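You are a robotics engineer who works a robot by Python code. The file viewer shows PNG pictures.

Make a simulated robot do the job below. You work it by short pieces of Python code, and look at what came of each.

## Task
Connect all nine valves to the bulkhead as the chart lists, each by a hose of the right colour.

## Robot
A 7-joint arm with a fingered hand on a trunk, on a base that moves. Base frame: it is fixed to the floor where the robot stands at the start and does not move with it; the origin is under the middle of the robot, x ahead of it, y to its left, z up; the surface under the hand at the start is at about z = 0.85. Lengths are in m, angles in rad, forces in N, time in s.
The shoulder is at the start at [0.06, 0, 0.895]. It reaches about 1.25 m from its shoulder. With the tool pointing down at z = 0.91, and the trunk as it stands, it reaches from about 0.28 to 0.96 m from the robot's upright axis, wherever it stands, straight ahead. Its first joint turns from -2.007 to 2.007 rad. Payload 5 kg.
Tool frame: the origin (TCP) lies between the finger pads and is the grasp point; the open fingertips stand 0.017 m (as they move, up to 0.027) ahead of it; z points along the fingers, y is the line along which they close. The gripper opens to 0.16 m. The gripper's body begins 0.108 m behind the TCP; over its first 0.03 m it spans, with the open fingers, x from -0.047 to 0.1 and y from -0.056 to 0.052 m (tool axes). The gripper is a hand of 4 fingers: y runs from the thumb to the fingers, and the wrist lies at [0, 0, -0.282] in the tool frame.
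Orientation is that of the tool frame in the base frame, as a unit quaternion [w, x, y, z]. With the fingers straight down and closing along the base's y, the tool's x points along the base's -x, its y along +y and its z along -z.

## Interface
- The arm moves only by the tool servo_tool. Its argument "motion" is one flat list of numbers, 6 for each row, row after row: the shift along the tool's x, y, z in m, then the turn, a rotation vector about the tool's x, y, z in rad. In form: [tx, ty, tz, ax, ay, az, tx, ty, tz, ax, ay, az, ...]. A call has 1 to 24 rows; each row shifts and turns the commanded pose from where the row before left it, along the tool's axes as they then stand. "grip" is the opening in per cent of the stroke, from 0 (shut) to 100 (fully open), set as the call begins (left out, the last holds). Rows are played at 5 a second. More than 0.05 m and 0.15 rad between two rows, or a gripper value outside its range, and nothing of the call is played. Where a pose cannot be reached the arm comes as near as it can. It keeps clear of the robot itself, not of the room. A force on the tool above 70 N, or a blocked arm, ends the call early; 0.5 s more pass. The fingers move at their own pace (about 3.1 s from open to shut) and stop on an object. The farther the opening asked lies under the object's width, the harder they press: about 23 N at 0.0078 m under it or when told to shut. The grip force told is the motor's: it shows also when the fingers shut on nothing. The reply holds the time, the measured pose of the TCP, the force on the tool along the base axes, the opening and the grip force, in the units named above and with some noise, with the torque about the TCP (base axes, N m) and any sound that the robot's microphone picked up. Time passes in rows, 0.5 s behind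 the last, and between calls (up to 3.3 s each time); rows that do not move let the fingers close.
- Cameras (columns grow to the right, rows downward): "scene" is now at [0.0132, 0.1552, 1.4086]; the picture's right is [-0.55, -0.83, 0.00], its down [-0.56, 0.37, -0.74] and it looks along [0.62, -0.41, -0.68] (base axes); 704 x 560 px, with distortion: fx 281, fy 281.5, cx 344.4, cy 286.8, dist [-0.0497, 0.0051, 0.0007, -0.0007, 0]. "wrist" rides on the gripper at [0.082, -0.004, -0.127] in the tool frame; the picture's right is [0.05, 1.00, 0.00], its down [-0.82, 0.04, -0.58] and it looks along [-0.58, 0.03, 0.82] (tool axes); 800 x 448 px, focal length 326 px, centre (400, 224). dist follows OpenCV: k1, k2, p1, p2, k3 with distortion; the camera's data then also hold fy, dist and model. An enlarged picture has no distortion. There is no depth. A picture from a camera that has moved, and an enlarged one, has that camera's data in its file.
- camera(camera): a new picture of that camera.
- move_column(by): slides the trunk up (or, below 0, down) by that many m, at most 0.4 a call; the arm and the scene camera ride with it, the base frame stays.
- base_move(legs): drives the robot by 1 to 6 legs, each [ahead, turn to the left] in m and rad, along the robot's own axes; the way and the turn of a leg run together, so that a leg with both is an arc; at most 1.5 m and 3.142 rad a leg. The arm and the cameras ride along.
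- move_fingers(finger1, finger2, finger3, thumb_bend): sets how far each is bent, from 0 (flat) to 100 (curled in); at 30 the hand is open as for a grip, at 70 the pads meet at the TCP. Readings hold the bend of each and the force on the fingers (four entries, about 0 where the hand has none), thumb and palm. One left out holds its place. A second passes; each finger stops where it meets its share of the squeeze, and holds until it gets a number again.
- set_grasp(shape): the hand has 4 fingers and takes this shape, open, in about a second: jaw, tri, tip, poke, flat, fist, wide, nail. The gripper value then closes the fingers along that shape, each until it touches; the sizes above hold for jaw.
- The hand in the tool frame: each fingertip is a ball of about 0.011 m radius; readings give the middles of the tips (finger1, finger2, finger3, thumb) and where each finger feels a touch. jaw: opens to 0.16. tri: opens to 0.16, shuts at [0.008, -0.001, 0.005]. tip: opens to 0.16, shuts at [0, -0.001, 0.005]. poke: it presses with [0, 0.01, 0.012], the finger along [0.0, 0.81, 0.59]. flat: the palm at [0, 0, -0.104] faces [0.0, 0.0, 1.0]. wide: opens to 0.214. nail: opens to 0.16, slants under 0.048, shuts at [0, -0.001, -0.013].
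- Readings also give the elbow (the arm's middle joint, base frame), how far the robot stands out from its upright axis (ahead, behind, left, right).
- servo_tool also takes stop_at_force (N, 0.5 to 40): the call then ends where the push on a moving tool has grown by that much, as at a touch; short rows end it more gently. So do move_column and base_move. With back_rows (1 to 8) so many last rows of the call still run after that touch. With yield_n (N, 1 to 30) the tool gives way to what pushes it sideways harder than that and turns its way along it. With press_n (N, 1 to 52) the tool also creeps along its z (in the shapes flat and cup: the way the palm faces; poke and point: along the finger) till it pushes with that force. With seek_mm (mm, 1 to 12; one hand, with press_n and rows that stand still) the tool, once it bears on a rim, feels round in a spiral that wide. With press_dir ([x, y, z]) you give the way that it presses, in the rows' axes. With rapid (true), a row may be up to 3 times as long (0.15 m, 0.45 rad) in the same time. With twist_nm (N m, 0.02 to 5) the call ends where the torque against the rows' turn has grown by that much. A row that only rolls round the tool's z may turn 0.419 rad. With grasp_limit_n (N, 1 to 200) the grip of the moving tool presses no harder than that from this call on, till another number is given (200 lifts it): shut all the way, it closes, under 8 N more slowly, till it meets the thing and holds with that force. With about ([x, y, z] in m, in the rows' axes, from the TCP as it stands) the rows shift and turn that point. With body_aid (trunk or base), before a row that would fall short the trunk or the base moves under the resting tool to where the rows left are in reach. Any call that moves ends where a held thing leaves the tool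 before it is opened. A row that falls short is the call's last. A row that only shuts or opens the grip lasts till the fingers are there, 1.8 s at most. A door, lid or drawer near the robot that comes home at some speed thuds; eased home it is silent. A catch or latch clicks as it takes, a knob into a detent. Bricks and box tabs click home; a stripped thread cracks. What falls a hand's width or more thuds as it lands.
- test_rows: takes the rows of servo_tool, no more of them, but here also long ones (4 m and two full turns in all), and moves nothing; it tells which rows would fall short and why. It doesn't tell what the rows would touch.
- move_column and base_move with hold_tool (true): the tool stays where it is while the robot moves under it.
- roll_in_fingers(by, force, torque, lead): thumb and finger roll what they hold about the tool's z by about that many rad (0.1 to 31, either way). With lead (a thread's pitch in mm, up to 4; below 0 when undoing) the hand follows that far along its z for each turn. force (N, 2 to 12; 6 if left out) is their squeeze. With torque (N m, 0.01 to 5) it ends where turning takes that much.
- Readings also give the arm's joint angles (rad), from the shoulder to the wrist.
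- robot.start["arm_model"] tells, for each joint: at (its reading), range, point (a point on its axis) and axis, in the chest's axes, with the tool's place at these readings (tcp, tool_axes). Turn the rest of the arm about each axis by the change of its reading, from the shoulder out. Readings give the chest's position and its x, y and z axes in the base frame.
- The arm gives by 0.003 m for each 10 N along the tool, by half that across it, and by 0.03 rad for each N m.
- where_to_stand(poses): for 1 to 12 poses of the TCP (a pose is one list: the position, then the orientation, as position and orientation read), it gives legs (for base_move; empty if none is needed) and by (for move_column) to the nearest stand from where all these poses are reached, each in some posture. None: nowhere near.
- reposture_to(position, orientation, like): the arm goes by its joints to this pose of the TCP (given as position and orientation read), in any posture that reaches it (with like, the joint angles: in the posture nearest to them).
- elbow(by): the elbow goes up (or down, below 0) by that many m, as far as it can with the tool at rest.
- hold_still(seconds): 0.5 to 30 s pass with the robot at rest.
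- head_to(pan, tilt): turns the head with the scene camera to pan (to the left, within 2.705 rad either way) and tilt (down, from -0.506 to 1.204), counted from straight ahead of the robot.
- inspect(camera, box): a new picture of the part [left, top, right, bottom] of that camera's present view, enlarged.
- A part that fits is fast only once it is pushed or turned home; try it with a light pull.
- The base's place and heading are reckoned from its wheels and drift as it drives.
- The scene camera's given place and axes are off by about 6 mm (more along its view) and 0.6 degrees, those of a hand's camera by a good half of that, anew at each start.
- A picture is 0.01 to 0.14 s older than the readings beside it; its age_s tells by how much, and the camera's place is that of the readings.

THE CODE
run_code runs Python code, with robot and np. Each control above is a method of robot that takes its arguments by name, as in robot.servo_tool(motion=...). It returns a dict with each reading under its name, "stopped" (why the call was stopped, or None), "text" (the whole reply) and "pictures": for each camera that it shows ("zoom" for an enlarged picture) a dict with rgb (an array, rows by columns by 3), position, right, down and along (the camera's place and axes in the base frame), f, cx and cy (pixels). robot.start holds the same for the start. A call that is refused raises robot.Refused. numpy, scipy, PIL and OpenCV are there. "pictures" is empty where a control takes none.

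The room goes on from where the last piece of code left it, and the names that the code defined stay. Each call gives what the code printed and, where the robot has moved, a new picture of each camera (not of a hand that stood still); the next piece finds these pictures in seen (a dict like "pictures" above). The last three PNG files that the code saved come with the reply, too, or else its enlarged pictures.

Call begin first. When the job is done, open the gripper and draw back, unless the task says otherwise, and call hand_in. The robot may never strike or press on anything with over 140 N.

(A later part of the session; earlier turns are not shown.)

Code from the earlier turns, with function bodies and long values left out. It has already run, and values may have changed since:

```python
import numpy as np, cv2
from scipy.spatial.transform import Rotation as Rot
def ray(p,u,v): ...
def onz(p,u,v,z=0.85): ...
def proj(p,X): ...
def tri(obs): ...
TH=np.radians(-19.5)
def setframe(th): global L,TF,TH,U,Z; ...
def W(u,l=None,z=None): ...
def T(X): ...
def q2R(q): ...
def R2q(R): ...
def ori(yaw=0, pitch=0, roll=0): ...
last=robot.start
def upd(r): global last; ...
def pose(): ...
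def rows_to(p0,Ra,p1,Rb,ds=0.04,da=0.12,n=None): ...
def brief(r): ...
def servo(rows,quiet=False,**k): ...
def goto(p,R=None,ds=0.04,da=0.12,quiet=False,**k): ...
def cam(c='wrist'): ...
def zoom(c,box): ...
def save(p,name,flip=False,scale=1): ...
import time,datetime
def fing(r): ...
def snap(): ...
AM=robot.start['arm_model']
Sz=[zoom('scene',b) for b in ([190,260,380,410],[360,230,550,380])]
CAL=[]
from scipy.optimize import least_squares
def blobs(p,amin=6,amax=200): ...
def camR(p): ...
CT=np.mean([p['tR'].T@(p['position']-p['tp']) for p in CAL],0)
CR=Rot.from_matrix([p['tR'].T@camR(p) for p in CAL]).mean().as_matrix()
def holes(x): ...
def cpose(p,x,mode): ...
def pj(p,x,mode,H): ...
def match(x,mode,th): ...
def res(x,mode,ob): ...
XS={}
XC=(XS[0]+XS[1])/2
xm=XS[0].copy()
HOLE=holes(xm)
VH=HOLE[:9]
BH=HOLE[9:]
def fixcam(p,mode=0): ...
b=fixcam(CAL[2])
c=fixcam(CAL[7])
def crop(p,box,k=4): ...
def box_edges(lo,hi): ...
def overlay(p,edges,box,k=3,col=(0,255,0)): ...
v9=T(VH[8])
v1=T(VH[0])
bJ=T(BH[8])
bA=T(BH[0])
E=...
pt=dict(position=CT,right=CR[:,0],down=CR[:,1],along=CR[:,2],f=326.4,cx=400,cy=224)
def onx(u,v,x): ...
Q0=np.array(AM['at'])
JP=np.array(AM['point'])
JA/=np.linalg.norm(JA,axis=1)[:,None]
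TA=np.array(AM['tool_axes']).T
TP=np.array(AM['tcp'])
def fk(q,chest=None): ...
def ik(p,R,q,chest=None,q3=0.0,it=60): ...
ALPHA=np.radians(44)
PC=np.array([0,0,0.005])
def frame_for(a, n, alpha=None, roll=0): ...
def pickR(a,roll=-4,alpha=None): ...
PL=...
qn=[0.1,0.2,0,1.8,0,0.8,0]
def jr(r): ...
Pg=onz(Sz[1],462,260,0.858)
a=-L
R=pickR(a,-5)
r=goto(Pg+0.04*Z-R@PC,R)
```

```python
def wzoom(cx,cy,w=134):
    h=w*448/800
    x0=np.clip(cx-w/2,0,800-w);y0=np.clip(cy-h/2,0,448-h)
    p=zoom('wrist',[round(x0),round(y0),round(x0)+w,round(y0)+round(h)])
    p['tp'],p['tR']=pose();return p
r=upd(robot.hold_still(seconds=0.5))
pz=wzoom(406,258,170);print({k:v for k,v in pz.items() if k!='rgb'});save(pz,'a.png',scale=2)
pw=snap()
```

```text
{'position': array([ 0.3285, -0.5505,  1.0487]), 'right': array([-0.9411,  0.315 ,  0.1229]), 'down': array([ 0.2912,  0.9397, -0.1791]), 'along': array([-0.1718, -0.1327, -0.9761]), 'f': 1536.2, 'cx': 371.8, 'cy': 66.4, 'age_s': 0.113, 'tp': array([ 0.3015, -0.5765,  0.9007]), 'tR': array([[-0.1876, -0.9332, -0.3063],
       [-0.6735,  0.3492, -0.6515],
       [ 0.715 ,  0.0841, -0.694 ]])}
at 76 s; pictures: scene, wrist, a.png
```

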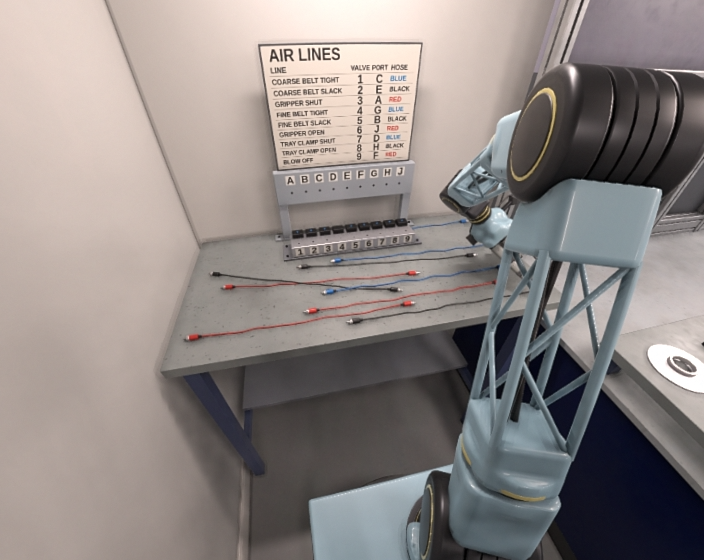

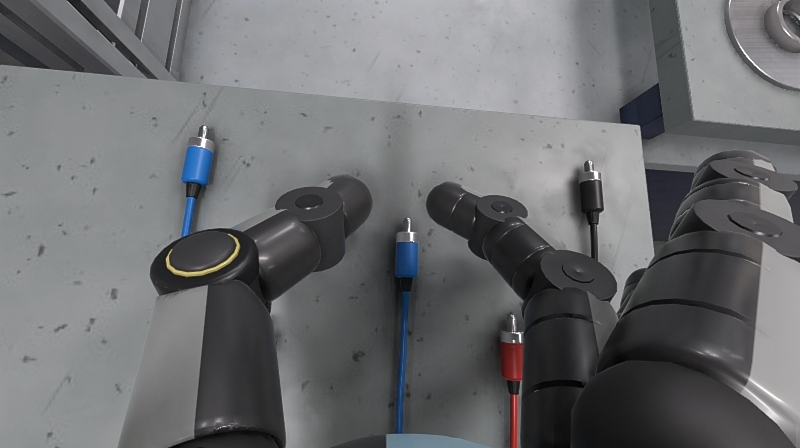

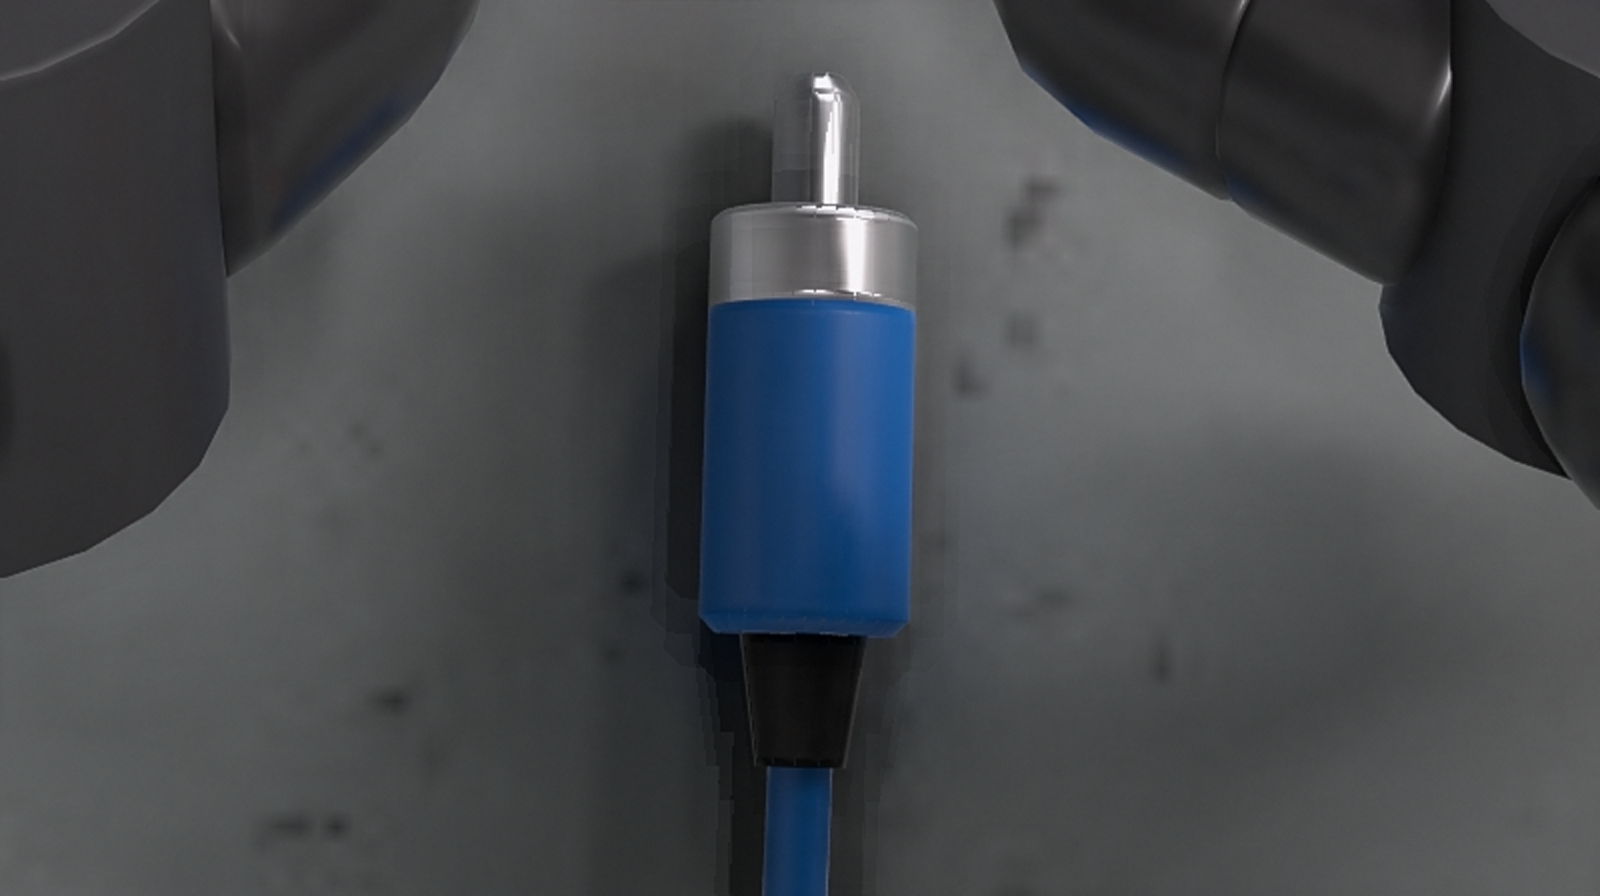

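```python
DIM=dict(r=0.0065,sc=-0.0057,sb=-0.0248,rb=0.0055,se=-0.026,rs=0.0027,st=0.009,r1=0.0039,r2=0.0029,sr=-0.034)
def model(C,a,D=None):
    # curves of a plug in camera frame: returns 3D points, 3D tangents, group
    D=D or DIM
    v=-(C-0.012*a);w=v-a*(v@a);dist=np.linalg.norm(w);w/=dist;t=np.cross(a,w)
    P=[];Tg=[];G=[]
    def side(s0,r0,s1,r1,n,g):
        for sg in(1,-1):
            f=np.linspace(0,1,n)[:,None];rr=r0+(r1-r0)*f;c=rr/dist
            p=C+a*(s0+(s1-s0)*f)+rr*(c*w+sg*np.sqrt(1-c*c)*t)
            P.append(p);Tg.append(np.tile(p[-1]-p[0],(n,1)));G.extend([g]*n)
    def arc(s,r,n,g,lim=68):
        th=np.radians(np.linspace(-lim,lim,n))[:,None]
        P.append(C+a*s+r*(np.cos(th)*w+np.sin(th)*t));Tg.append(-np.sin(th)*w+np.cos(th)*t);G.extend([g]*n)
    side(D['sc']-0.001,D['r'],D['sb']+0.0008,D['r'],14,0)
    side(-0.001,D['r'],D['sc']+0.0006,D['r'],5,1)
    side(0.002,D['rs'],D['st']-D['rs'],D['rs'],5,2)
    side(D['se']-0.0015,D['r1']-0.0002,D['sr']+0.0008,D['r2']+0.0001,5,3)
    arc(D['sc'],D['r'],24,4)
    arc(0,D['r']-0.0003,20,5)
    arc(D['se'],D['rb'],12,6,60)
    arc(D['sr'],D['r2'],5,7,50)
    th=np.radians(np.linspace(-50,50,5))[:,None];vv=v/np.linalg.norm(v);aa=a-vv*(a@vv);aa/=np.linalg.norm(aa)
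    P.append(C+a*(D['st']-D['rs'])+D['rs']*(np.cos(th)*aa+np.sin(th)*t));Tg.append(-np.sin(th)*aa+np.cos(th)*t);G.extend([8]*5)
    return np.vstack(P),np.vstack(Tg),np.array(G)
def m2d(p,C,a,D=None):
    P,Tg,G=model(C,a,D);f=lambda X:X[:,:2]/X[:,2:]*p['f']+[p['cx'],p['cy']]
    uv=f(P);d=f(P+1e-4*Tg/np.linalg.norm(Tg,axis=1)[:,None])-uv;d/=np.linalg.norm(d,axis=1)[:,None]
    return uv,np.c_[-d[:,1],d[:,0]],G
def grads(p,sig):
    key=('g',sig)
    if key not in p:
        im=np.sqrt(p['rgb'].astype(np.float32)/255)*255
        im=cv2.GaussianBlur(im,(0,0),sig)
        p[key]=(cv2.Sobel(im,cv2.CV_32F,1,0,ksize=3)/8*sig,cv2.Sobel(im,cv2.CV_32F,0,1,ksize=3)/8*sig)
    return p[key]
def estr(p,uv,n,sig):
    gx,gy=grads(p,sig);sh=uv.shape[:-1];X=uv[...,0].astype(np.float32).reshape(-1,sh[-1]);Y=uv[...,1].astype(np.float32).reshape(-1,sh[-1])
    a=cv2.remap(gx,X,Y,cv2.INTER_LINEAR).reshape(sh+(3,));b=cv2.remap(gy,X,Y,cv2.INTER_LINEAR).reshape(sh+(3,))
    return np.linalg.norm(a*n[...,0:1]+b*n[...,1:2],axis=-1)
def edgefit(p,par,x0,prior,ranges=(6,4,3,2,2),D=None,groupw=None):
    x=np.array(x0,float);gw=np.array(groupw or [1,1,0.7,0.7,1,1,0.5,0.5,0.5])
    for k in ranges:
        uv,n,G=m2d(p,*par(x));ts=np.arange(-k,k+0.01,0.25)
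        E=estr(p,uv[:,None]+n[:,None]*ts[None,:,None],np.repeat(n[:,None],len(ts),1),1.2)
        j=(E*np.exp(-0.5*(ts/k)**2*0.7)).argmax(1);e=E[np.arange(len(j)),j]
        ok=(j>0)&(j<len(ts)-1);w=np.clip(e/8,0,1)*ok*gw[G];tg=uv+n*ts[j][:,None]
        def rs(x):
            u2,n2,_=m2d(p,*par(x));return np.r_[((u2-tg)*n).sum(1)*w,(x-x0)/prior]
        o=least_squares(rs,x,loss='cauchy',f_scale=0.7,x_scale=prior);x=o.x
    u2,n2,_=m2d(p,*par(x));d=((u2-tg)*n).sum(1)
    return x,dict(inl=float(((np.abs(d)<0.8)&(w>0.2)).mean()),d=d,w=w,G=G,tg=tg)
def draw(p,C,a,k=1,D=None):
    im=cv2.resize(p['rgb'],None,fx=k,fy=k,interpolation=cv2.INTER_CUBIC)
    im=(np.sqrt(im/255.)*255).astype(np.uint8)
    uv,n,G=m2d(p,C,a,D)
    for q in (uv+0.5)*k-0.5:cv2.circle(im,(int(round(q[0])),int(round(q[1]))),1,(0,255,0),-1)
    return im
def coarse(p,par,x0,spans,sig,n=1500,it=4,seed=0):
    # random search over pose, with a dense search over image shift folded in by the caller's spans
    rng=np.random.default_rng(seed);spans=np.array(spans,float);best=[np.array(x0,float)]
    def sc(x,s):
        uv,nn,G=m2d(p,*par(x));return np.minimum(estr(p,uv[None],nn[None],s)[0],14).mean()
    for i in range(it):
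        s=max(sig*0.6**i,1.2);s=round(s,1)
        c=best+[best[rng.integers(len(best))]+spans*0.4**i*rng.uniform(-1,1,len(spans)) for _ in range(n if i==0 else n//3)]
        v=np.array([sc(x,s) for x in c]);best=[c[j] for j in np.argsort(-v)[:8]]
    return best[0],v.max()
ZT=0.85
def tablefit(p,Cw,head,span=0.006,hspan=0.15):
    o=p['position'];R=camR(p)
    def par(x):
        a=np.array([np.cos(x[2])*np.cos(x[4]),np.sin(x[2])*np.cos(x[4]),np.sin(x[4])]);return R.T@(np.array([x[0],x[1],x[3]])+0.012*a-o),R.T@a
    a0=np.array([np.cos(head),np.sin(head),0]);M=Cw-0.012*a0
    x0=np.array([M[0],M[1],head,ZT+0.0065,0])
    x,s=coarse(p,par,x0,[span,span,hspan,0,0],6)
    x,inf=edgefit(p,par,x,np.array([0.01,0.01,0.2,0.002,0.03]));C,a=par(x)
    inf['im']=draw(p,C,a);inf['cam']=(C,a)
    return R@C+o,R@a,inf
t0=time.time()
Cw=onz(pz,407,108,0.8565);Cb=onz(pz,402,317,0.8565);hd=np.arctan2(*(Cw-Cb)[1::-1])
Cw,aw,inf=tablefit(pz,Cw,hd);print(T(Cw),T(aw),inf['inl'],time.time()-t0)
for g in range(9):
    m=(inf['G']==g)&(inf['w']>0.2);print(g,m.sum(),inf['d'][m].round(1))
save(draw(pz,*inf['cam'],2),'a.png')
```

```text
[ 0.4721 -0.4329  0.8585] [ 0.0017 -0.9996  0.0281] 0.8709677419354839 5.090076446533203
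0 28 [ 0.2 -0.5 -0.3 -0.   0.2  0.5  0.5  0.2  0.2  0.5 -0.   0.2  0.2 -0.3 -0.3 -0.  -0.3 -0.3  0.  -0.2 -0.2  0.  -0.2  0.   0.3 -0.2  0.   0.3]
1 10 [ 0.2  0.2  0.5  0.2 -0.  -0.   0.2 -0.3 -0.3 -0. ]
2 9 [-0.5 -0.5 -0.2  0.  -0.5  0.5  0.   0.3  0.5]
3 10 [-0.  -0.3 -0.8 -0.8 -1.  -0.2 -0.2  0.5  0.8  0.8]
4 24 [-1.5 -1.  -1.2 -0.7 -1.  -1.  -0.5 -0.5 -0.5 -0.5 -0.5  0.5  0.7  0.7  0.2  0.5 -0.  -0.  -0.3 -0.7 -0.5 -0.7 -1.  -1. ]
5 19 [ 0.3  0.5  0.8  0.5  1.   0.8  1.5  1.2  0.7  0.5 -0.3  0.2 -0.2  0.   0.  -0.2 -0.2  0.   0. ]
6 12 [-0.2  0.   0.3  0.5 -0.   0.2  0.5  0.7 -0.   0.8  0.  -0.5]
7 5 [1.1 0.6 0.5 0.3 0.3]
8 4 [ 0.6  0.9 -0.7 -0.4]
at 76 s; pictures: a.png
```

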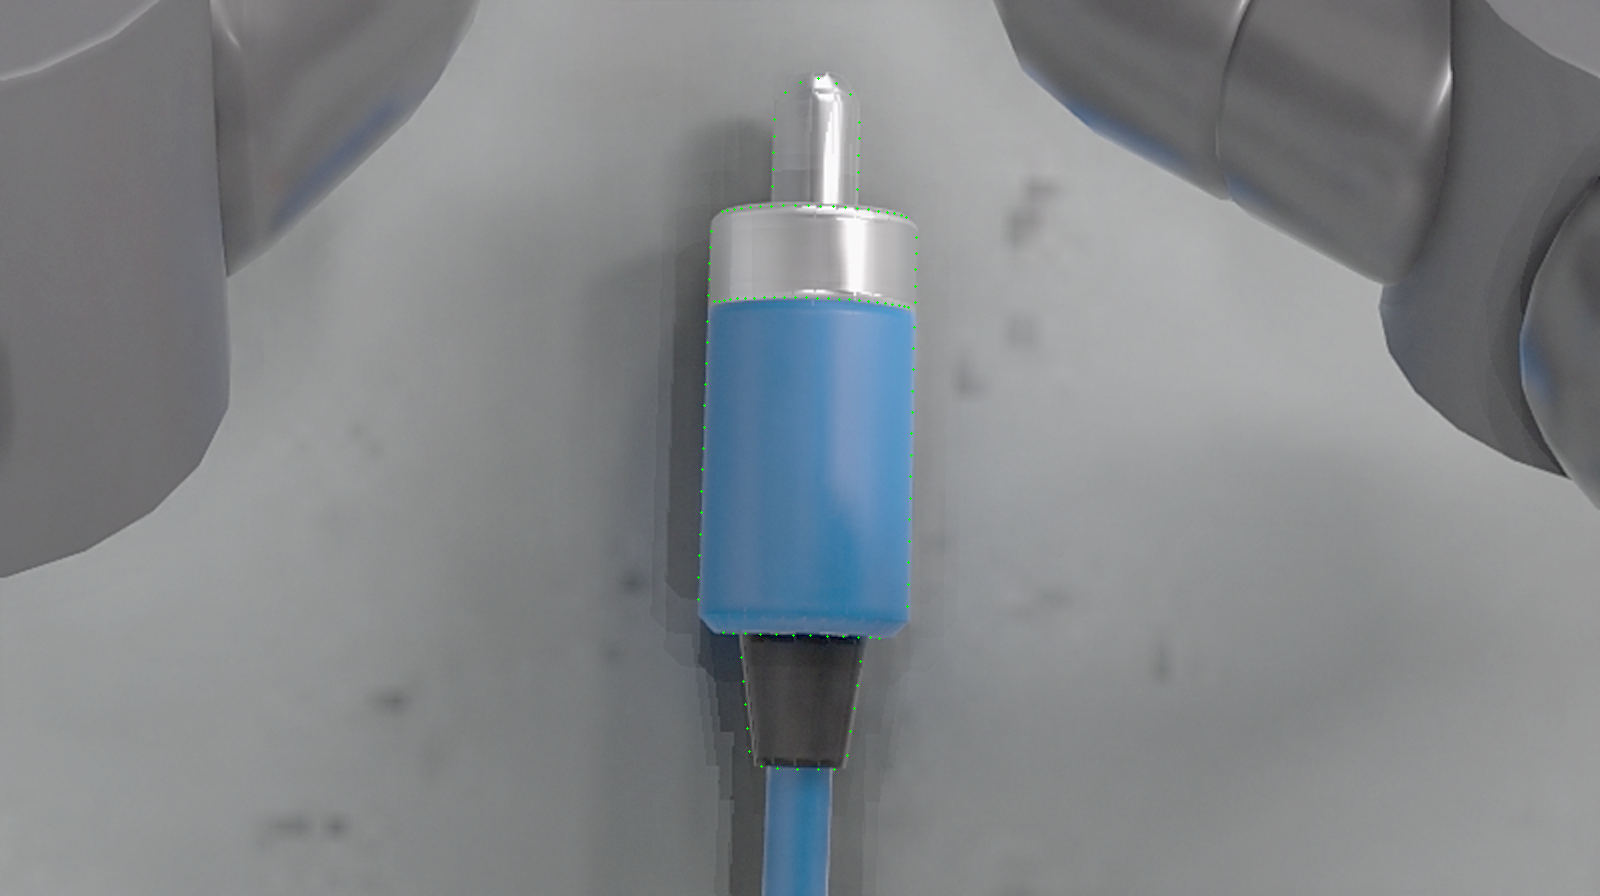

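```python
def perr(p,R):
    p0,Ra=pose();return np.linalg.norm(p-p0),np.linalg.norm(Rot.from_matrix(Ra.T@R).as_rotvec())
def go(p,R=None,tol=0.0007,atol=0.008,tries=3,**k):
    if R is None:R=pose()[1]
    r=goto(p,R,quiet=True,**k)
    for i in range(tries):
        if r['stopped']:break
        e=perr(p,R)
        if e[0]<tol and e[1]<atol:break
        r=goto(p,R,quiet=True,**k)
    e=perr(p,R)
    if r['stopped'] or e[0]>2*tol or e[1]>2*atol or 'reach' in r['text']:
        print('go: err',np.round(e,4),r['stopped']);jr(r)
    return r
def tips():
    p,R=pose();return T(np.array(last['fingertips'])@R.T+p)
def shift(d,n=1,**k):
    R=pose()[1];return servo([list(R.T@np.array(d)/n)+[0,0,0]]*n,**k)
ah=aw*[1,1,0];ah/=np.linalg.norm(ah)
Pg=Cw-0.018*ah;Pg[2]=ZT+0.011
R=pickR(ah,-5)
r=go(Pg+0.012*Z-R@PC,R);brief(r);print(tips())
pz1=wzoom(402,222,134);C1,a1,inf=tablefit(pz1,Cw,hd,0.003,0.05);print(T(C1),T(a1),inf['inl']);save(inf['im'],'a.png')
r=shift(-0.018*Z,12,stop_at_force=3);print(r['text']);print(tips())
```

```text
t 76.9 T [ 0.4725 -0.4115  0.8764] F [-0.5 -0.4 -0.2] M [0. 0. 0.] w 0.0257 gf 0.0 stop None
[[ 0.3508 -0.422   0.9199]
 [ 0.4491 -0.4167  0.8739]
 [ 0.3477 -0.3803  0.8767]
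 [ 0.4965 -0.4142  0.8712]]
[ 0.4726 -0.4333  0.8568] [ 0.0043 -0.9998 -0.0185] 0.5806451612903226
t 78.7 T [ 0.4726 -0.4108  0.87  ] F [-0.3 -0.1  1. ] M [-0.02 -0.02 -0.03] w 0.0258 gf 0.1 stop stopped in row 7: the force on the tool changed by as much as was asked; the commanded pose now lies on the row's line, as far along as the tool got
t: 78.7
position: [0.3006, -0.5493, 0.87]
orientation: [-0.345, -0.542, 0.742, -0.189]
ft_force: [-0.3, 0.0, 1.0]
moment: [-0.02, -0.01, -0.03]
gripper_width: 0.0258
grasp_force: 0.1
shape: tip
bend: [1.0, 64.0, 2.0, 63.0]
finger forces: [0.0, 0.0, 0.0, 0.0, 1.1, 0.0]
fingertips: [[0.0299, 0.1253, -0.015], [0.0002, 0.0231, 0.0069], [-0.0301, 0.1242, -0.015], [-0.0001, -0.0244, 0.0041]]
touch: [-, -, -, [-0.0074, -0.0283, 0.019]]
joint angles: [0.417, 0.349, 0.08, 1.871, -1.038, 0.984, -2.894]
elbow: [0.0819, -0.1184, 1.3097]
joints allow a turn about the tool's z of: [6.283, 0.0]
trunk travel left (down, up): [-0.21, 0.78]
robot x, y, heading: [-0.1314, 0.0445, -0.356]
stands out: [0.694, 0.31, 0.35, 0.44]
chest position: [-0.1302, 0.0478, 0.8548]
chest axes: [[0.9375, -0.348, 0.0], [0.348, 0.9375, 0.0], [0.0, 0.0, 1.0]]
head pan, tilt: [-0.201, 0.7]
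stopped in row 7: the force on the tool changed by as much as was asked; the commanded pose now lies on the row's line, as far along as the tool got
[[ 0.3509 -0.4214  0.9135]
 [ 0.4492 -0.416   0.8675]
 [ 0.3477 -0.3798  0.8704]
 [ 0.4966 -0.4136  0.8648]]
at 79 s; pictures: scene, wrist, a.png
```

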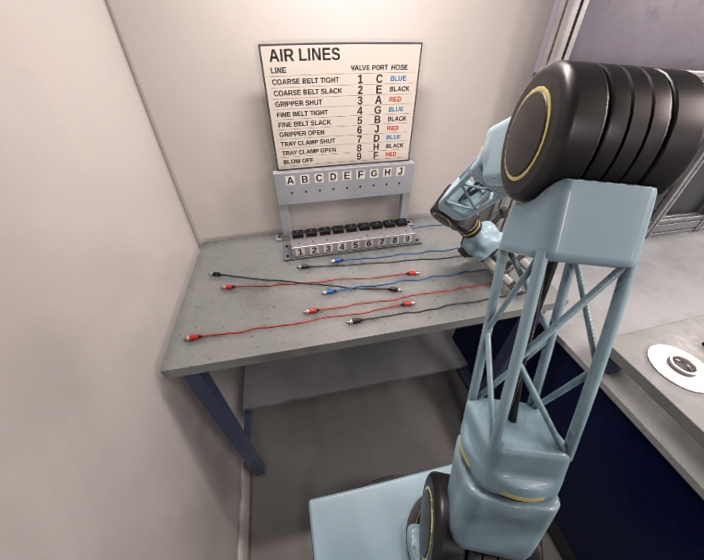

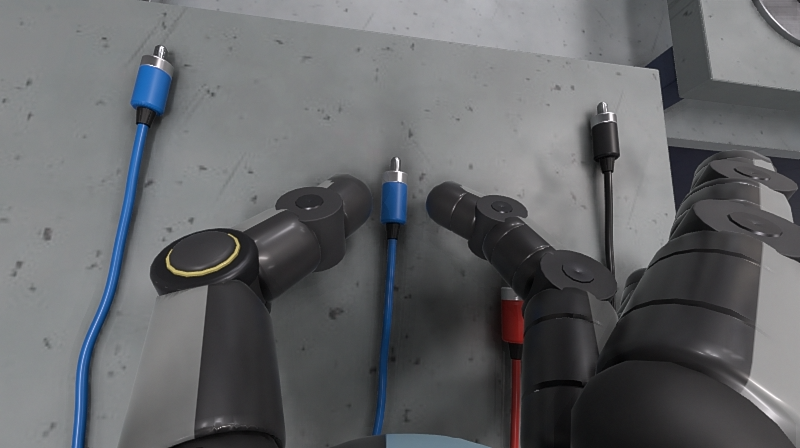

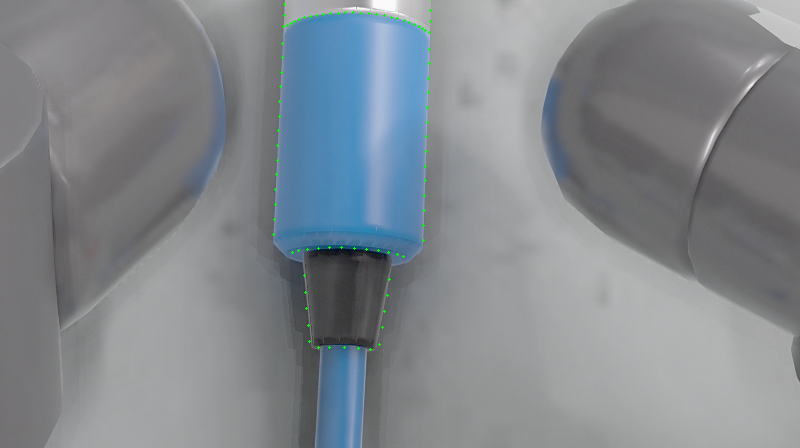

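```python
p0,R0_=pose();R=pickR(ah,-3.5)
Pc=p0+R0_@PC+W(0.0018,0,0.001)
r=go(Pc-R@PC,R);brief(r)
r=shift(-0.006*Z,6,stop_at_force=3);print(tips(),r.get('touch'))
r=servo([[0]*6]*6,grip=0,grasp_limit_n=10);fing(r);print(r.get('touch'),tips())
pz2=wzoom(400,195,134);save(pz2,'a.png')
r=shift(0.02*Z,5);fing(r);print(r.get('touch'))
pz3=wzoom(400,195,134);save(pz3,'b.png')
```

```text
t 81.0 T [ 0.4749 -0.411   0.8702] F [-1.2  0.4  1.4] M [-0.04 -0.07  0.03] w 0.0258 gf 0.0 stop None
t 82.3 T [ 0.475  -0.4111  0.87  ] F [0.1 0.4 1.8] M [-0.01 -0.01  0.  ] w 0.0263 gf 0.1 stop stopped in row 4: the force on the tool changed by as much as was asked; the commanded pose now lies on the row's line, as far along as the tool got
[[ 0.352  -0.4218  0.9095]
 [ 0.4517 -0.4163  0.8668]
 [ 0.3502 -0.3801  0.8664]
 [ 0.5001 -0.4138  0.8654]] [None, None, None, [-0.0076, -0.0289, 0.0194]]
t 85.0 T [ 0.4728 -0.4116  0.8728] F [-0.4 -0.9  6.9] M [0.04 0.28 0.01] w 0.0004 gf 4.8 stop None
[13.0, 72.0, 11.0, 69.0] [[0.0299, 0.1109, -0.0042], [-0.0004, 0.006, 0.0051], [-0.0307, 0.1139, -0.0056], [0.0003, -0.0133, 0.0025]] 0.0004 [0.1, 3.0, 0.0, 0.1, 3.9, 0.1] 4.8
[None, [-0.0045, -0.0001, 0.0094], None, [-0.0037, -0.0071, 0.0089]] [[ 0.364  -0.4299  0.9051]
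 [ 0.4665 -0.415   0.8694]
 [ 0.3577 -0.3867  0.8629]
 [ 0.4859 -0.4135  0.8703]]
t 87.4 T [ 0.4736 -0.4106  0.8802] F [ 0.3 -0.2 -0.3] M [ 0.06 -0.03  0.  ] w 0.0 gf 10.3 stop stopped in row 4: the held thing left the tool; the commanded pose is now the measured one
[21.0, 72.0, 21.0, 70.0] [[0.03, 0.1019, 0.0005], [-0.0001, 0.0049, 0.0053], [-0.0302, 0.1022, 0.0013], [0.0005, -0.0122, 0.0024]] 0.0 [0.1, 0.0, 0.1, 0.1, 0.0, 0.0] 10.3
None
at 88 s; pictures: scene, wrist, a.png, b.png
```

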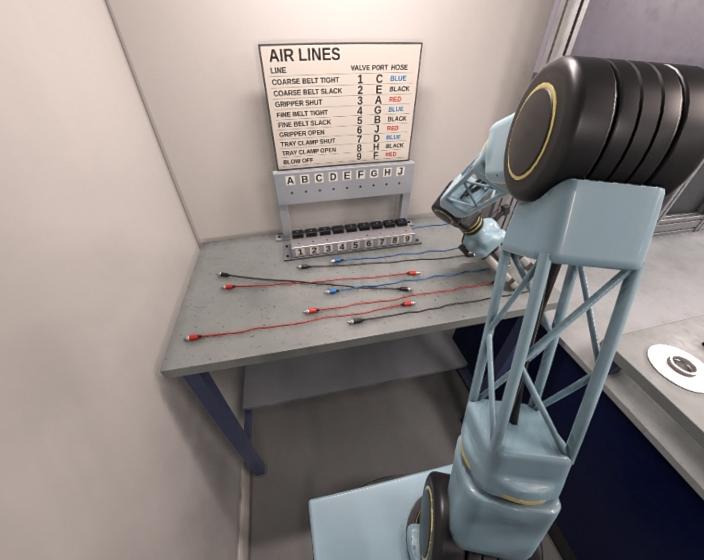

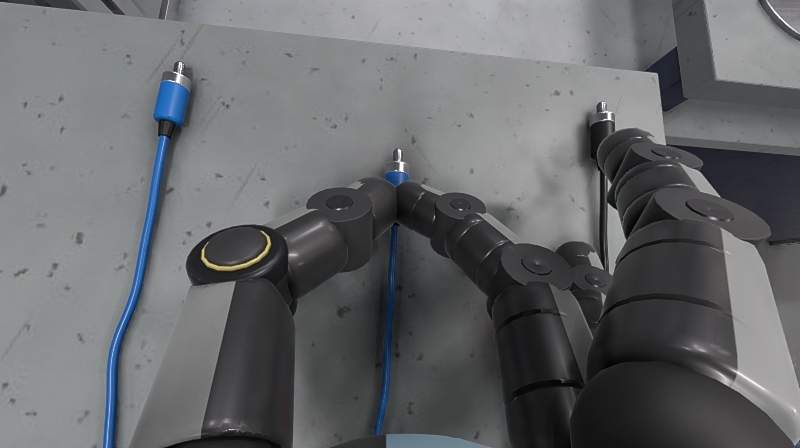

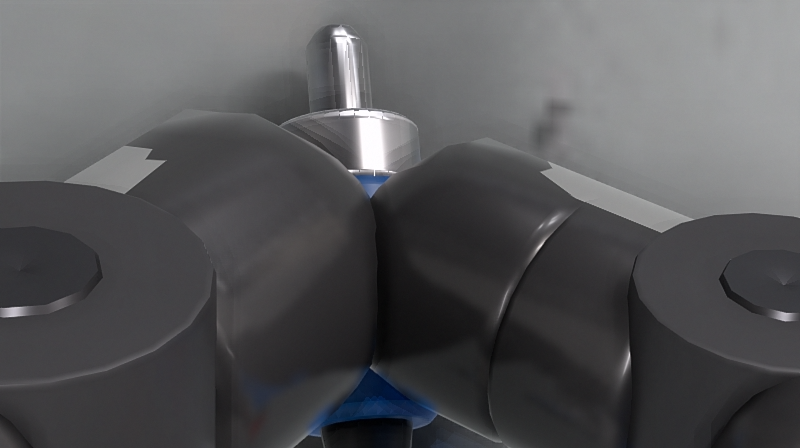

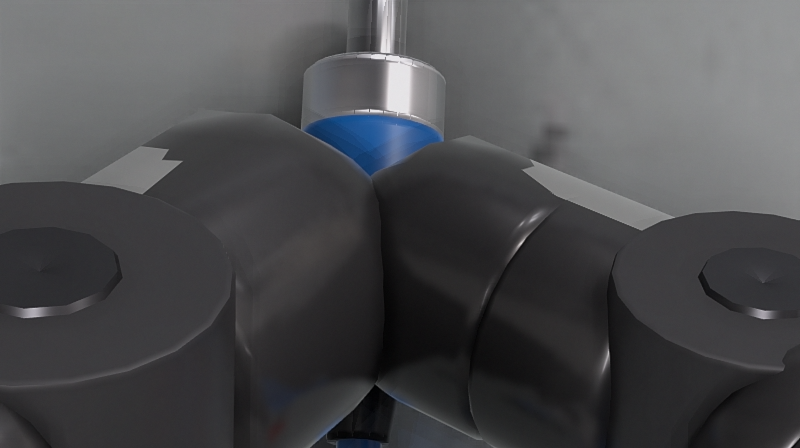

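```python
r=servo([[0]*6]*2,grip=16,grasp_limit_n=200);r=shift(0.06*Z,3)
r=upd(robot.set_grasp(shape='nail'));r=upd(robot.hold_still(seconds=2));fing(r)
ims=[]
for g in (30,20,14,8):
    r=servo([[0]*6]*4,grip=g,quiet=True);r=upd(robot.hold_still(seconds=1));print(g,end=' ');fing(r)
    ims.append(zoom('wrist',[250,130,550,298])['rgb'])
save(np.vstack([np.hstack(ims[:2]),np.hstack(ims[2:])]),'a.png')
sa=zoom('scene',[190,230,440,360]);save(sa,'b.png')
print(T(onz(sa,0,0)))
for k,(i,u,v) in PL.items():
    if k in('black2L','black2R','blue2L','red1L'):print(k,proj(sa,onz(Sz[i],u,v,0.857)))
```

```text
t 90.0 T [ 0.4737 -0.4107  0.8799] F [ 0.3  0.  -1. ] M [ 0.   -0.01  0.  ] w 0.0259 gf 0.1 stop None
t 91.0 T [ 0.4734 -0.4123  0.9392] F [ 1.2  0.  -0.1] M [0. 0. 0.] w 0.0259 gf 0.1 stop None
[2.0, 30.0, 1.0, 31.0] [[0.0302, 0.1242, -0.0145], [-0.0003, 0.0903, 0.0068], [-0.0308, 0.1245, -0.0146], [0.0004, -0.092, 0.0048]] 0.1587 [0.0, 0.0, 0.1, 0.0, 0.0, 0.0] 0.0
30 [3.0, 62.0, 2.0, 45.0] [[0.0302, 0.1224, -0.012], [0.0002, 0.0341, -0.0119], [-0.0294, 0.1235, -0.0133], [0.0001, -0.0368, -0.0139]] 0.0484 [0.0, 0.0, 0.1, 0.0, 0.0, 0.1] 0.1
20 [2.0, 67.0, 2.0, 52.0] [[0.0293, 0.124, -0.0149], [0.0003, 0.0265, -0.0121], [-0.0297, 0.1247, -0.0149], [-0.0003, -0.0288, -0.0144]] 0.0319 [0.0, 0.0, 0.0, 0.1, 0.0, 0.1] 0.0
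14 [1.0, 70.0, 2.0, 55.0] [[0.0293, 0.125, -0.0149], [0.0001, 0.0226, -0.0123], [-0.0305, 0.1228, -0.0131], [0.0008, -0.0238, -0.0135]] 0.0218 [0.1, 0.0, 0.0, 0.0, 0.1, 0.0] 0.1
8 [1.0, 72.0, 1.0, 58.0] [[0.0293, 0.125, -0.0149], [0.0006, 0.0168, -0.0114], [-0.0298, 0.1257, -0.0155], [-0.0004, -0.0194, -0.0137]] 0.0124 [0.0, 0.0, 0.0, 0.0, 0.1, 0.0] 0.0
[1.3233 0.6558 0.85  ]
black2L [[ 75.7813 223.7091]]
red1L [[112.0412 259.2633]]
blue2L [[393.8997 273.4394]]
black2R [[577.444 267.505]]
at 106 s; pictures: scene, wrist, a.png, b.png
```

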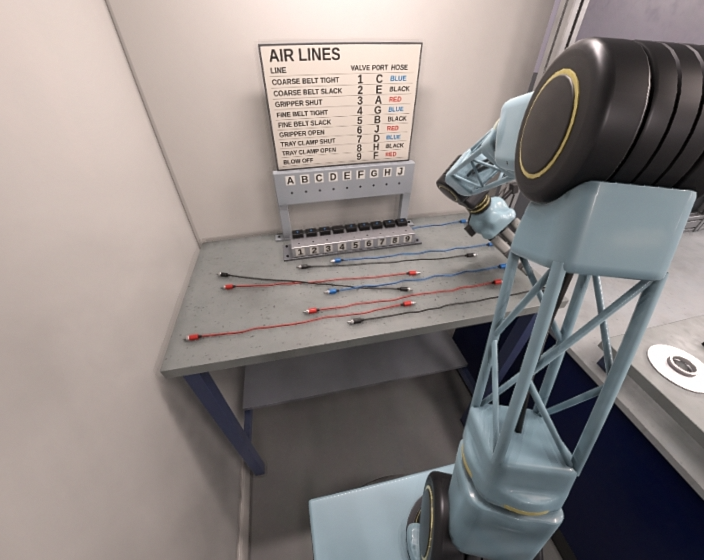

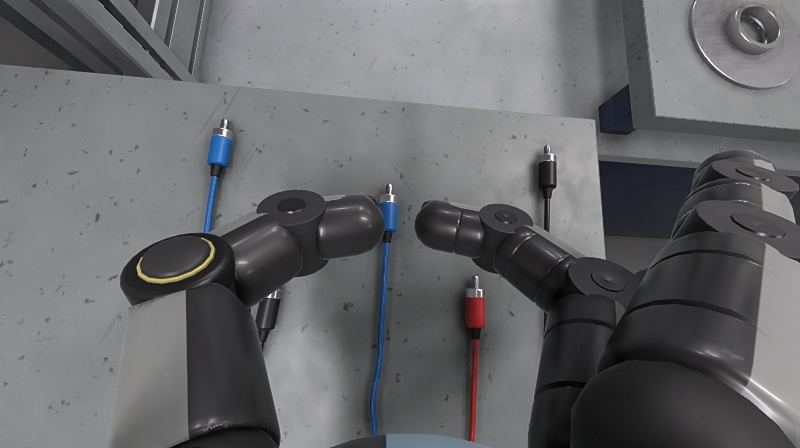

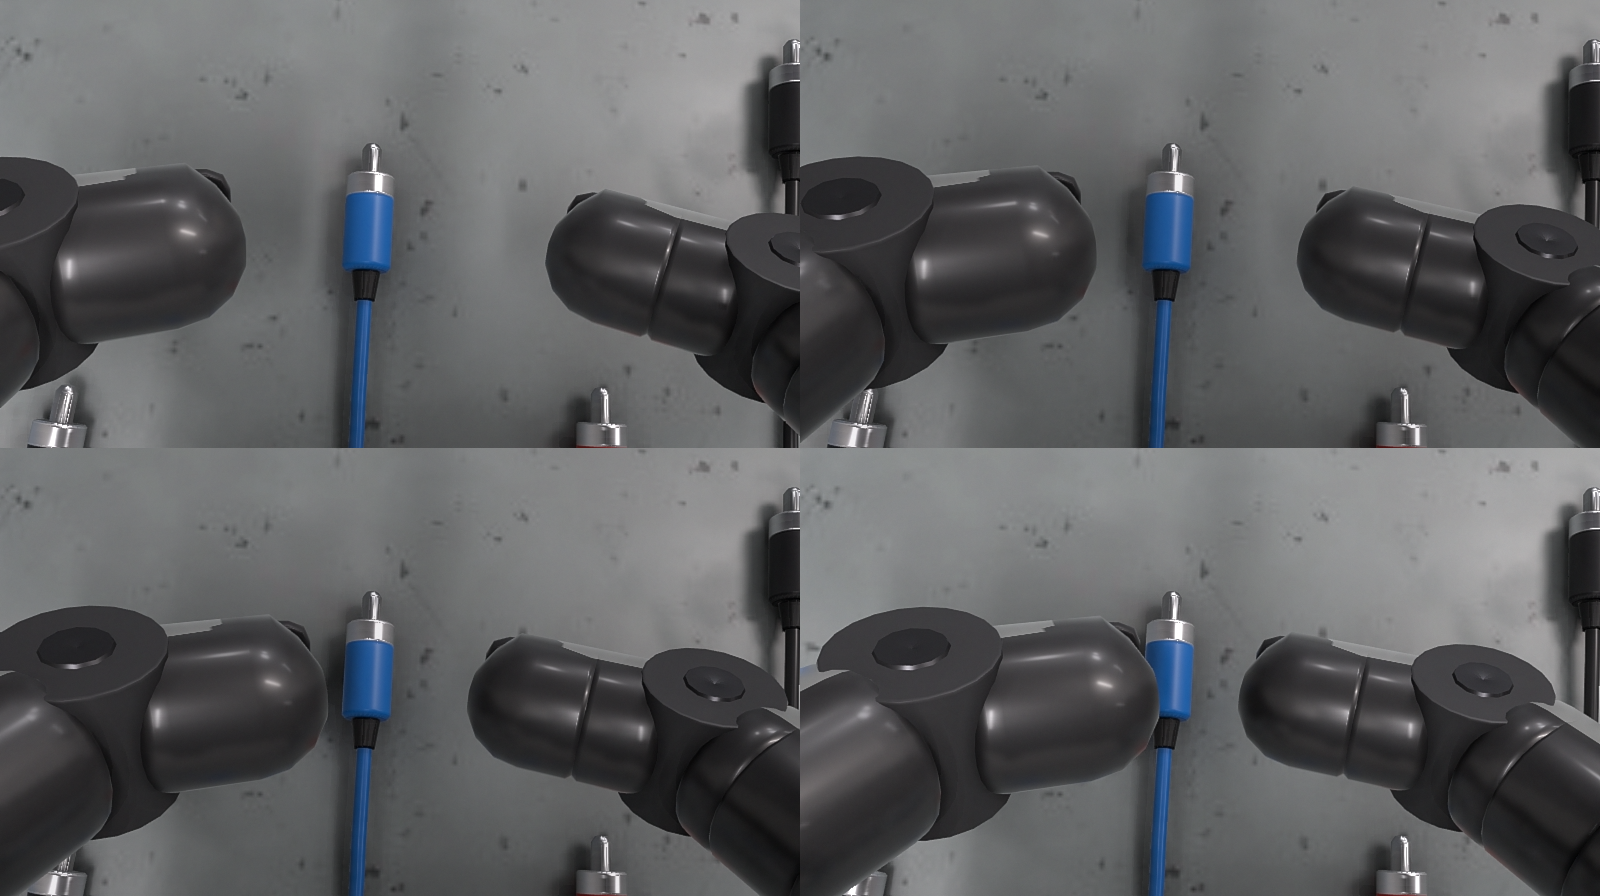

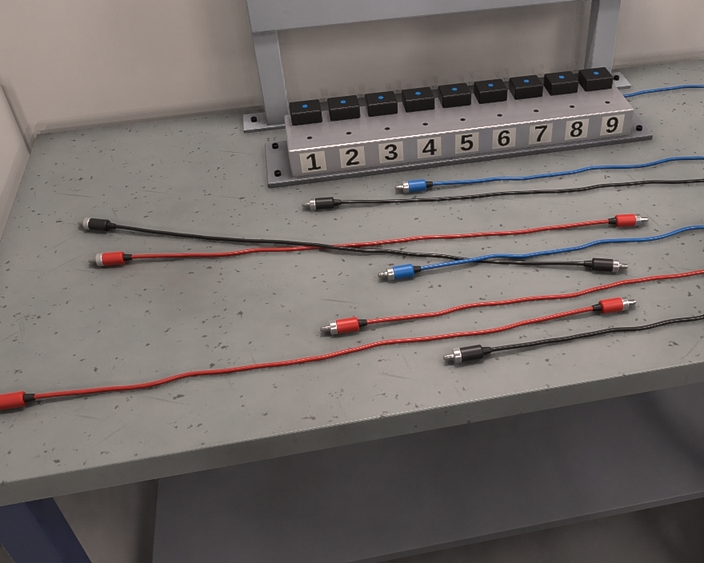

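```python
PCN=np.array([0,0,-0.013])
r=servo([[0]*6]*3,grip=16,quiet=True)
def locate(Cw,hd,span=0.006,hspan=0.15,w=150):
    upd(robot.hold_still(seconds=0.5))
    p0,R0_=pose();pc=dict(position=p0+R0_@CT,right=R0_@CR[:,0],down=R0_@CR[:,1],along=R0_@CR[:,2],f=326.4,cx=400,cy=224)
    uv=proj(pc,Cw-0.012*np.array([np.cos(hd),np.sin(hd),0]))[0]
    p=wzoom(uv[0],uv[1],w);C,a,inf=tablefit(p,Cw,hd,span,hspan);inf['p']=p
    return C,np.arctan2(a[1],a[0]),inf
C,hd,inf=locate(C1,hd,0.008,0.15);print(T(C),np.degrees(hd-TH),inf['inl']);save(inf['im'],'a.png')
ah=np.array([np.cos(hd),np.sin(hd),0])
Pg=C-0.017*ah;Pg[2]=ZT+0.012
R=pickR(ah,-2,np.radians(80))
r=go(Pg+0.06*Z-R@PCN,R);r=go(Pg+0.012*Z-R@PCN,R);brief(r);print(tips())
r=shift(-0.018*Z,12,stop_at_force=3);print(tips(),r.get('touch'));fing(r)
save(wzoom(400,215,170),'b.png')
```

```text
[ 0.4747 -0.442   0.8587] -90.24691433577152 0.8629032258064516
go: err [0.0334 0.6303] None
  q [ 0.43  0.28  0.09  1.81 -0.96  1.03 -3.01] ["out of reach, approached as far as the arm can: row 1 (row 1: the arm would meet the robot's body; short by 0.005 m and 0.105 rad)"]
go: err [0.0794 0.6303] None
  q [ 0.43  0.28  0.09  1.81 -0.96  1.03 -3.01] ["out of reach, approached as far as the arm can: row 1 (row 1: the arm would meet the robot's body; short by 0.013 m and 0.105 rad)"]
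t 110.3 T [ 0.4732 -0.4125  0.9392] F [ 0.6  0.3 -0.2] M [-0.04 -0.01 -0.02] w 0.0231 gf 0.1 stop None
[[ 0.3505 -0.4228  0.9786]
 [ 0.4504 -0.404   0.9486]
 [ 0.3469 -0.3814  0.9366]
 [ 0.499  -0.4025  0.9468]]
t 113.1 T [ 0.4734 -0.4118  0.9205] F [0.7 0.1 0.1] M [-0.02 -0.04 -0.03] w 0.0231 gf 0.1 stop None
[[ 0.3507 -0.4221  0.9599]
 [ 0.4506 -0.4033  0.9299]
 [ 0.3471 -0.3807  0.9179]
 [ 0.4992 -0.4018  0.9281]] None
[1.0, 69.0, 1.0, 54.0] [[0.0293, 0.125, -0.0149], [-0.0003, 0.0233, -0.0117], [-0.0298, 0.1257, -0.0155], [-0.0002, -0.0253, -0.0135]] 0.0231 [0.1, 0.0, 0.0, 0.0, 0.1, 0.1] 0.1
at 113 s; pictures: scene, wrist, a.png, b.png
```

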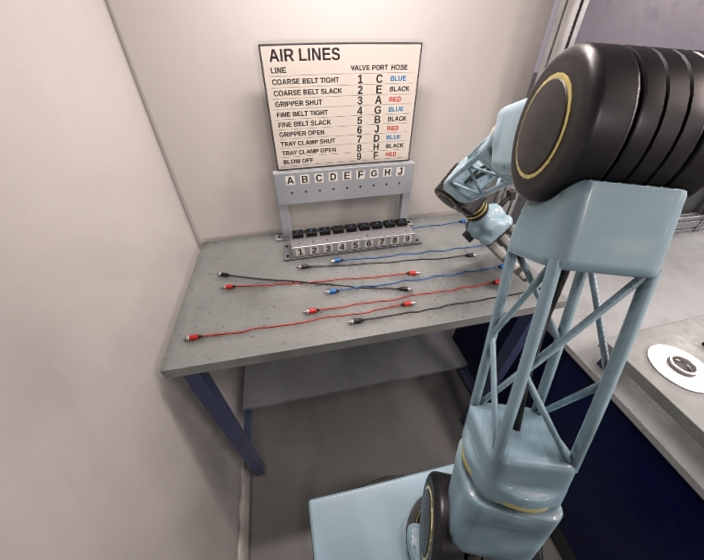

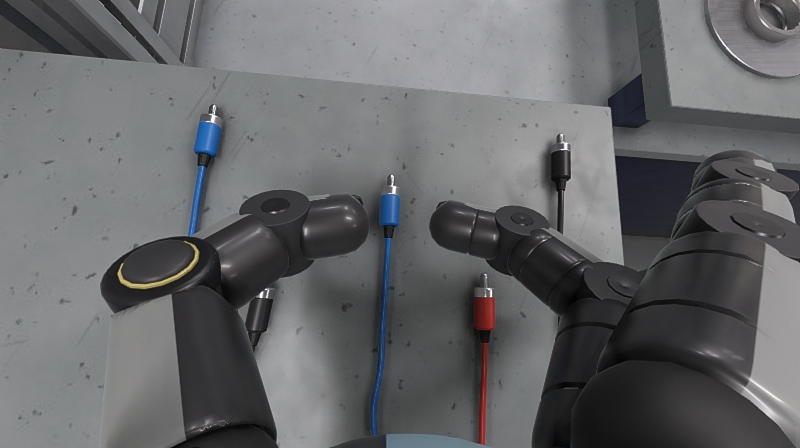

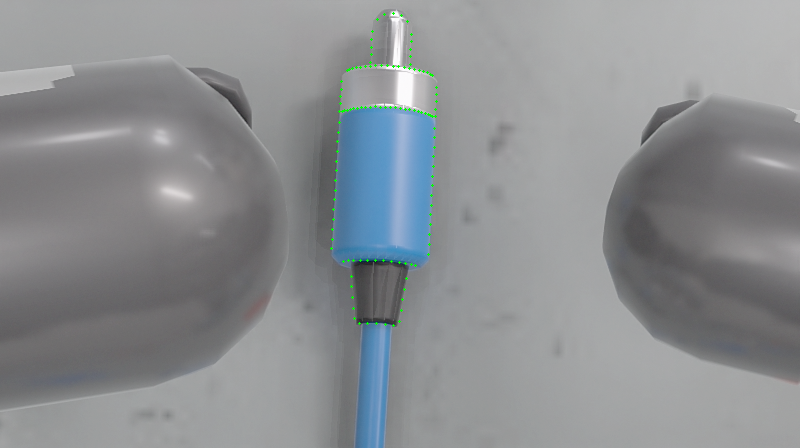

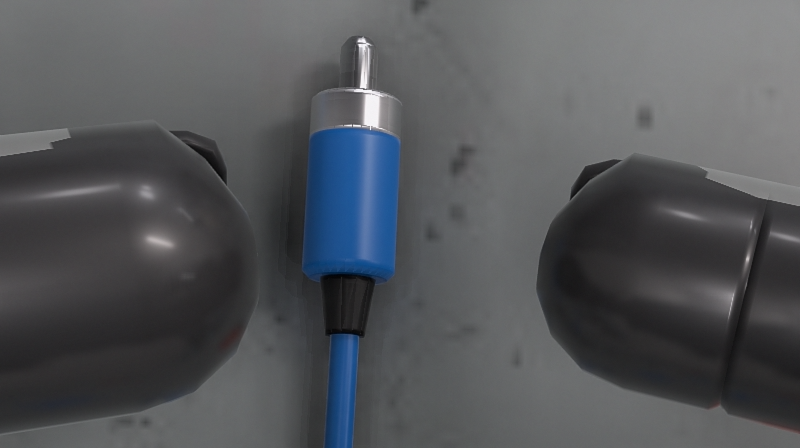

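```python
class Fail(Exception):pass
def go(p,R=None,tol=0.0007,atol=0.008,tries=3,**k):
    if R is None:R=pose()[1]
    r=goto(p,R,quiet=True,**k)
    for i in range(tries):
        if r['stopped']:break
        e=perr(p,R)
        if e[0]<tol and e[1]<atol:break
        r=goto(p,R,quiet=True,**k)
    e=perr(p,R)
    if r['stopped'] or e[0]>max(3*tol,0.003) or e[1]>max(3*atol,0.03):
        brief(r);jr(r);raise Fail('go: err %s %s'%(np.round(e,4),r['stopped']))
    return r
w=seen['wrist']
print('table corner',T(onz(w,611,107)),T(onz(w,623,230)),T(onz(w,5,50)))
print('bench',[T(tri([(w,*a),(pw,*b)])[0]) for a,b in [((645,100),(664,115)),((611,107),(640,126))]])
# chart lower corners and panel top corners from the calibration pictures
ca=[fixcam(p) for p in CAL]
bx=[np.array([0,300,200,448]),np.array([0,270,200,418]),np.array([100,280,300,428])]
for k in (5,7,8):
    print(k,proj(ca[k],np.array([W(0.783,-0.21,1.095),W(0.80,-0.21,1.095),W(0.82,-0.21,1.095)])))
save(np.hstack([crop(ca[7],bx[0]),crop(ca[5],bx[0])]),'a.png')
sb=zoom('scene',[370,130,430,190]);save(sb,'b.png')
```

```text
table corner [ 0.3027 -0.5224  0.85  ] [ 0.3012 -0.4243  0.85  ] [ 0.7342 -0.5197  0.85  ]
bench [array([ 0.2236, -0.5671,  0.799 ]), array([ 0.309 , -0.5174,  0.8577])]
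5 [[ 41.9813 350.4185]
 [ 55.4744 361.1709]
 [ 69.9839 372.7333]]
7 [[ 73.9464 382.4783]
 [ 78.3609 383.9586]
 [ 82.9622 385.5015]]
8 [[166.6799 322.2605]
 [175.3311 320.103 ]
 [184.5059 317.815 ]]
at 113 s; pictures: a.png, b.png
```

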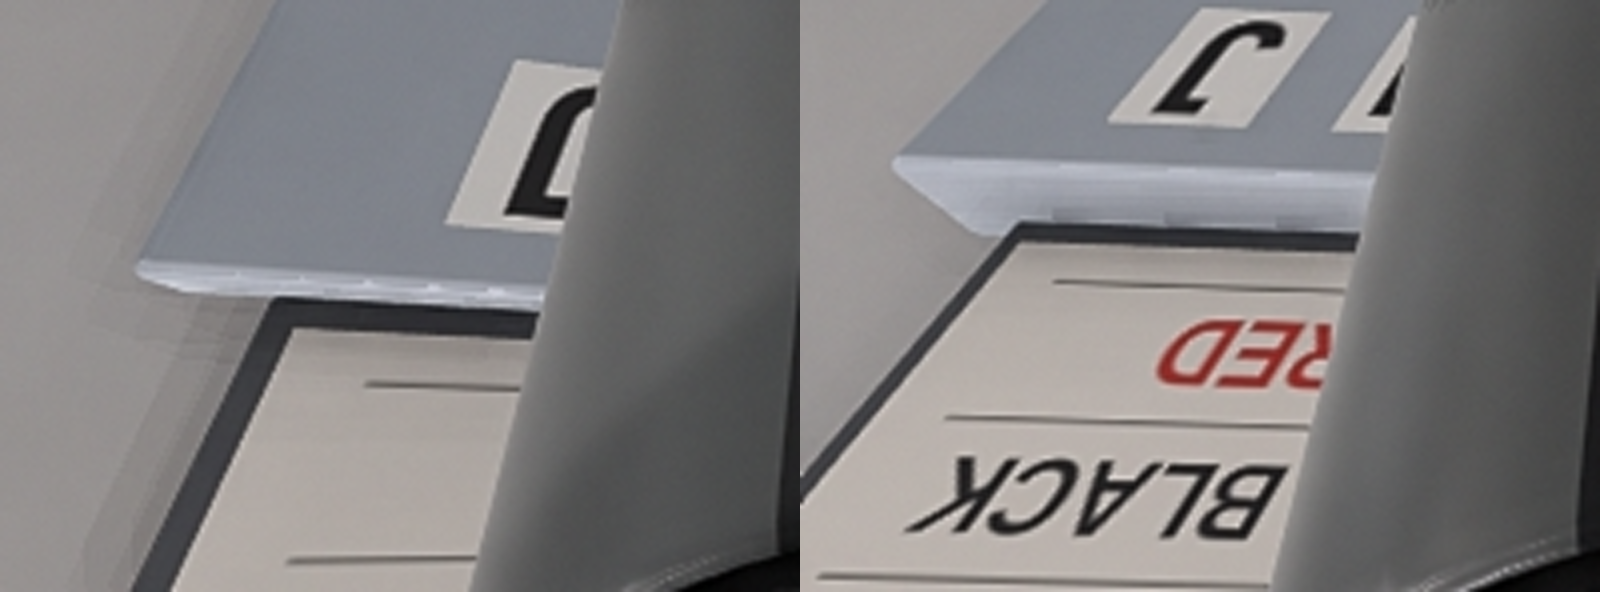

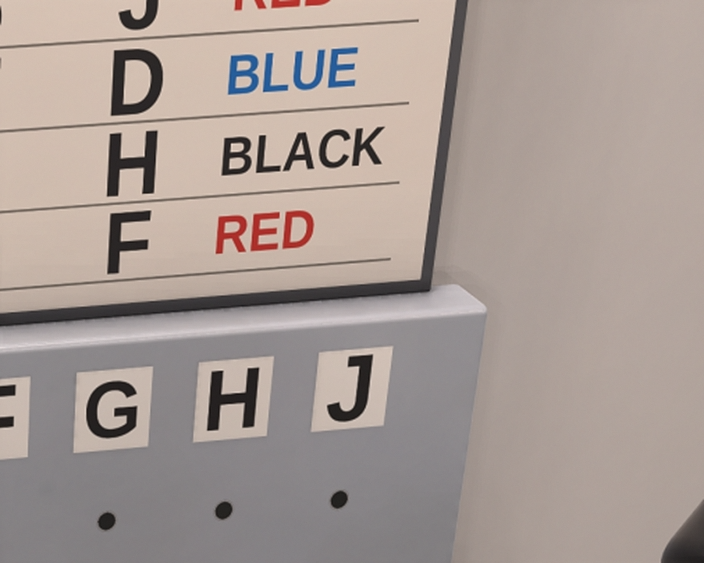

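```python
Cb=onz(w,561,146,0.8565);Cr=onz(w,562,180,0.8565);hd=np.arctan2(*(Cb-Cr)[1::-1]);print(T(Cb),np.degrees(hd-TH))
ah=np.array([np.cos(hd),np.sin(hd),0]);Pg=Cb-0.018*ah;Pg[2]=ZT+0.012
R=pickR(ah,0,np.radians(46))
r=go(Pg+0.06*Z-R@PCN,R);jr(r)
r=go(Pg+0.02*Z-R@PCN,R);jr(r)
C,hd,inf=locate(Cb,hd,0.008,0.15,170);print(T(C),np.degrees(hd-TH),inf['inl']);save(inf['im'],'a.png');print(tips())
```

```text
[ 0.3501 -0.4826  0.8565] -91.20422821136782
t 115.1 T [ 0.3785 -0.4588  0.9138] F [-0.4 -0.7  0.5] M [-0.02 -0.01  0.01] w 0.0232 gf 0.1 stop None
  q [ 0.47  0.17 -0.05  2.   -0.98  0.83 -3.01] ["out of reach, approached as far as the arm can: row 1 (row 1: the arm would meet the robot's body; short by 0.032 m and 0.017 rad)"]
Traceback (most recent call last):
  File "code26", line 4, in <module>
    r=go(Pg+0.06*Z-R@PCN,R);jr(r)
  File "code25", line 12, in go
    brief(r);jr(r);raise Fail('go: err %s %s'%(np.round(e,4),r['stopped']))
                   ^^^^^^^^^^^^^^^^^^^^^^^^^^^^^^^^^^^^^^^^^^^^^^^^^^^^^^^^
Fail: go: err [0.0319 0.0161] None
at 115 s; pictures: scene, wrist
```

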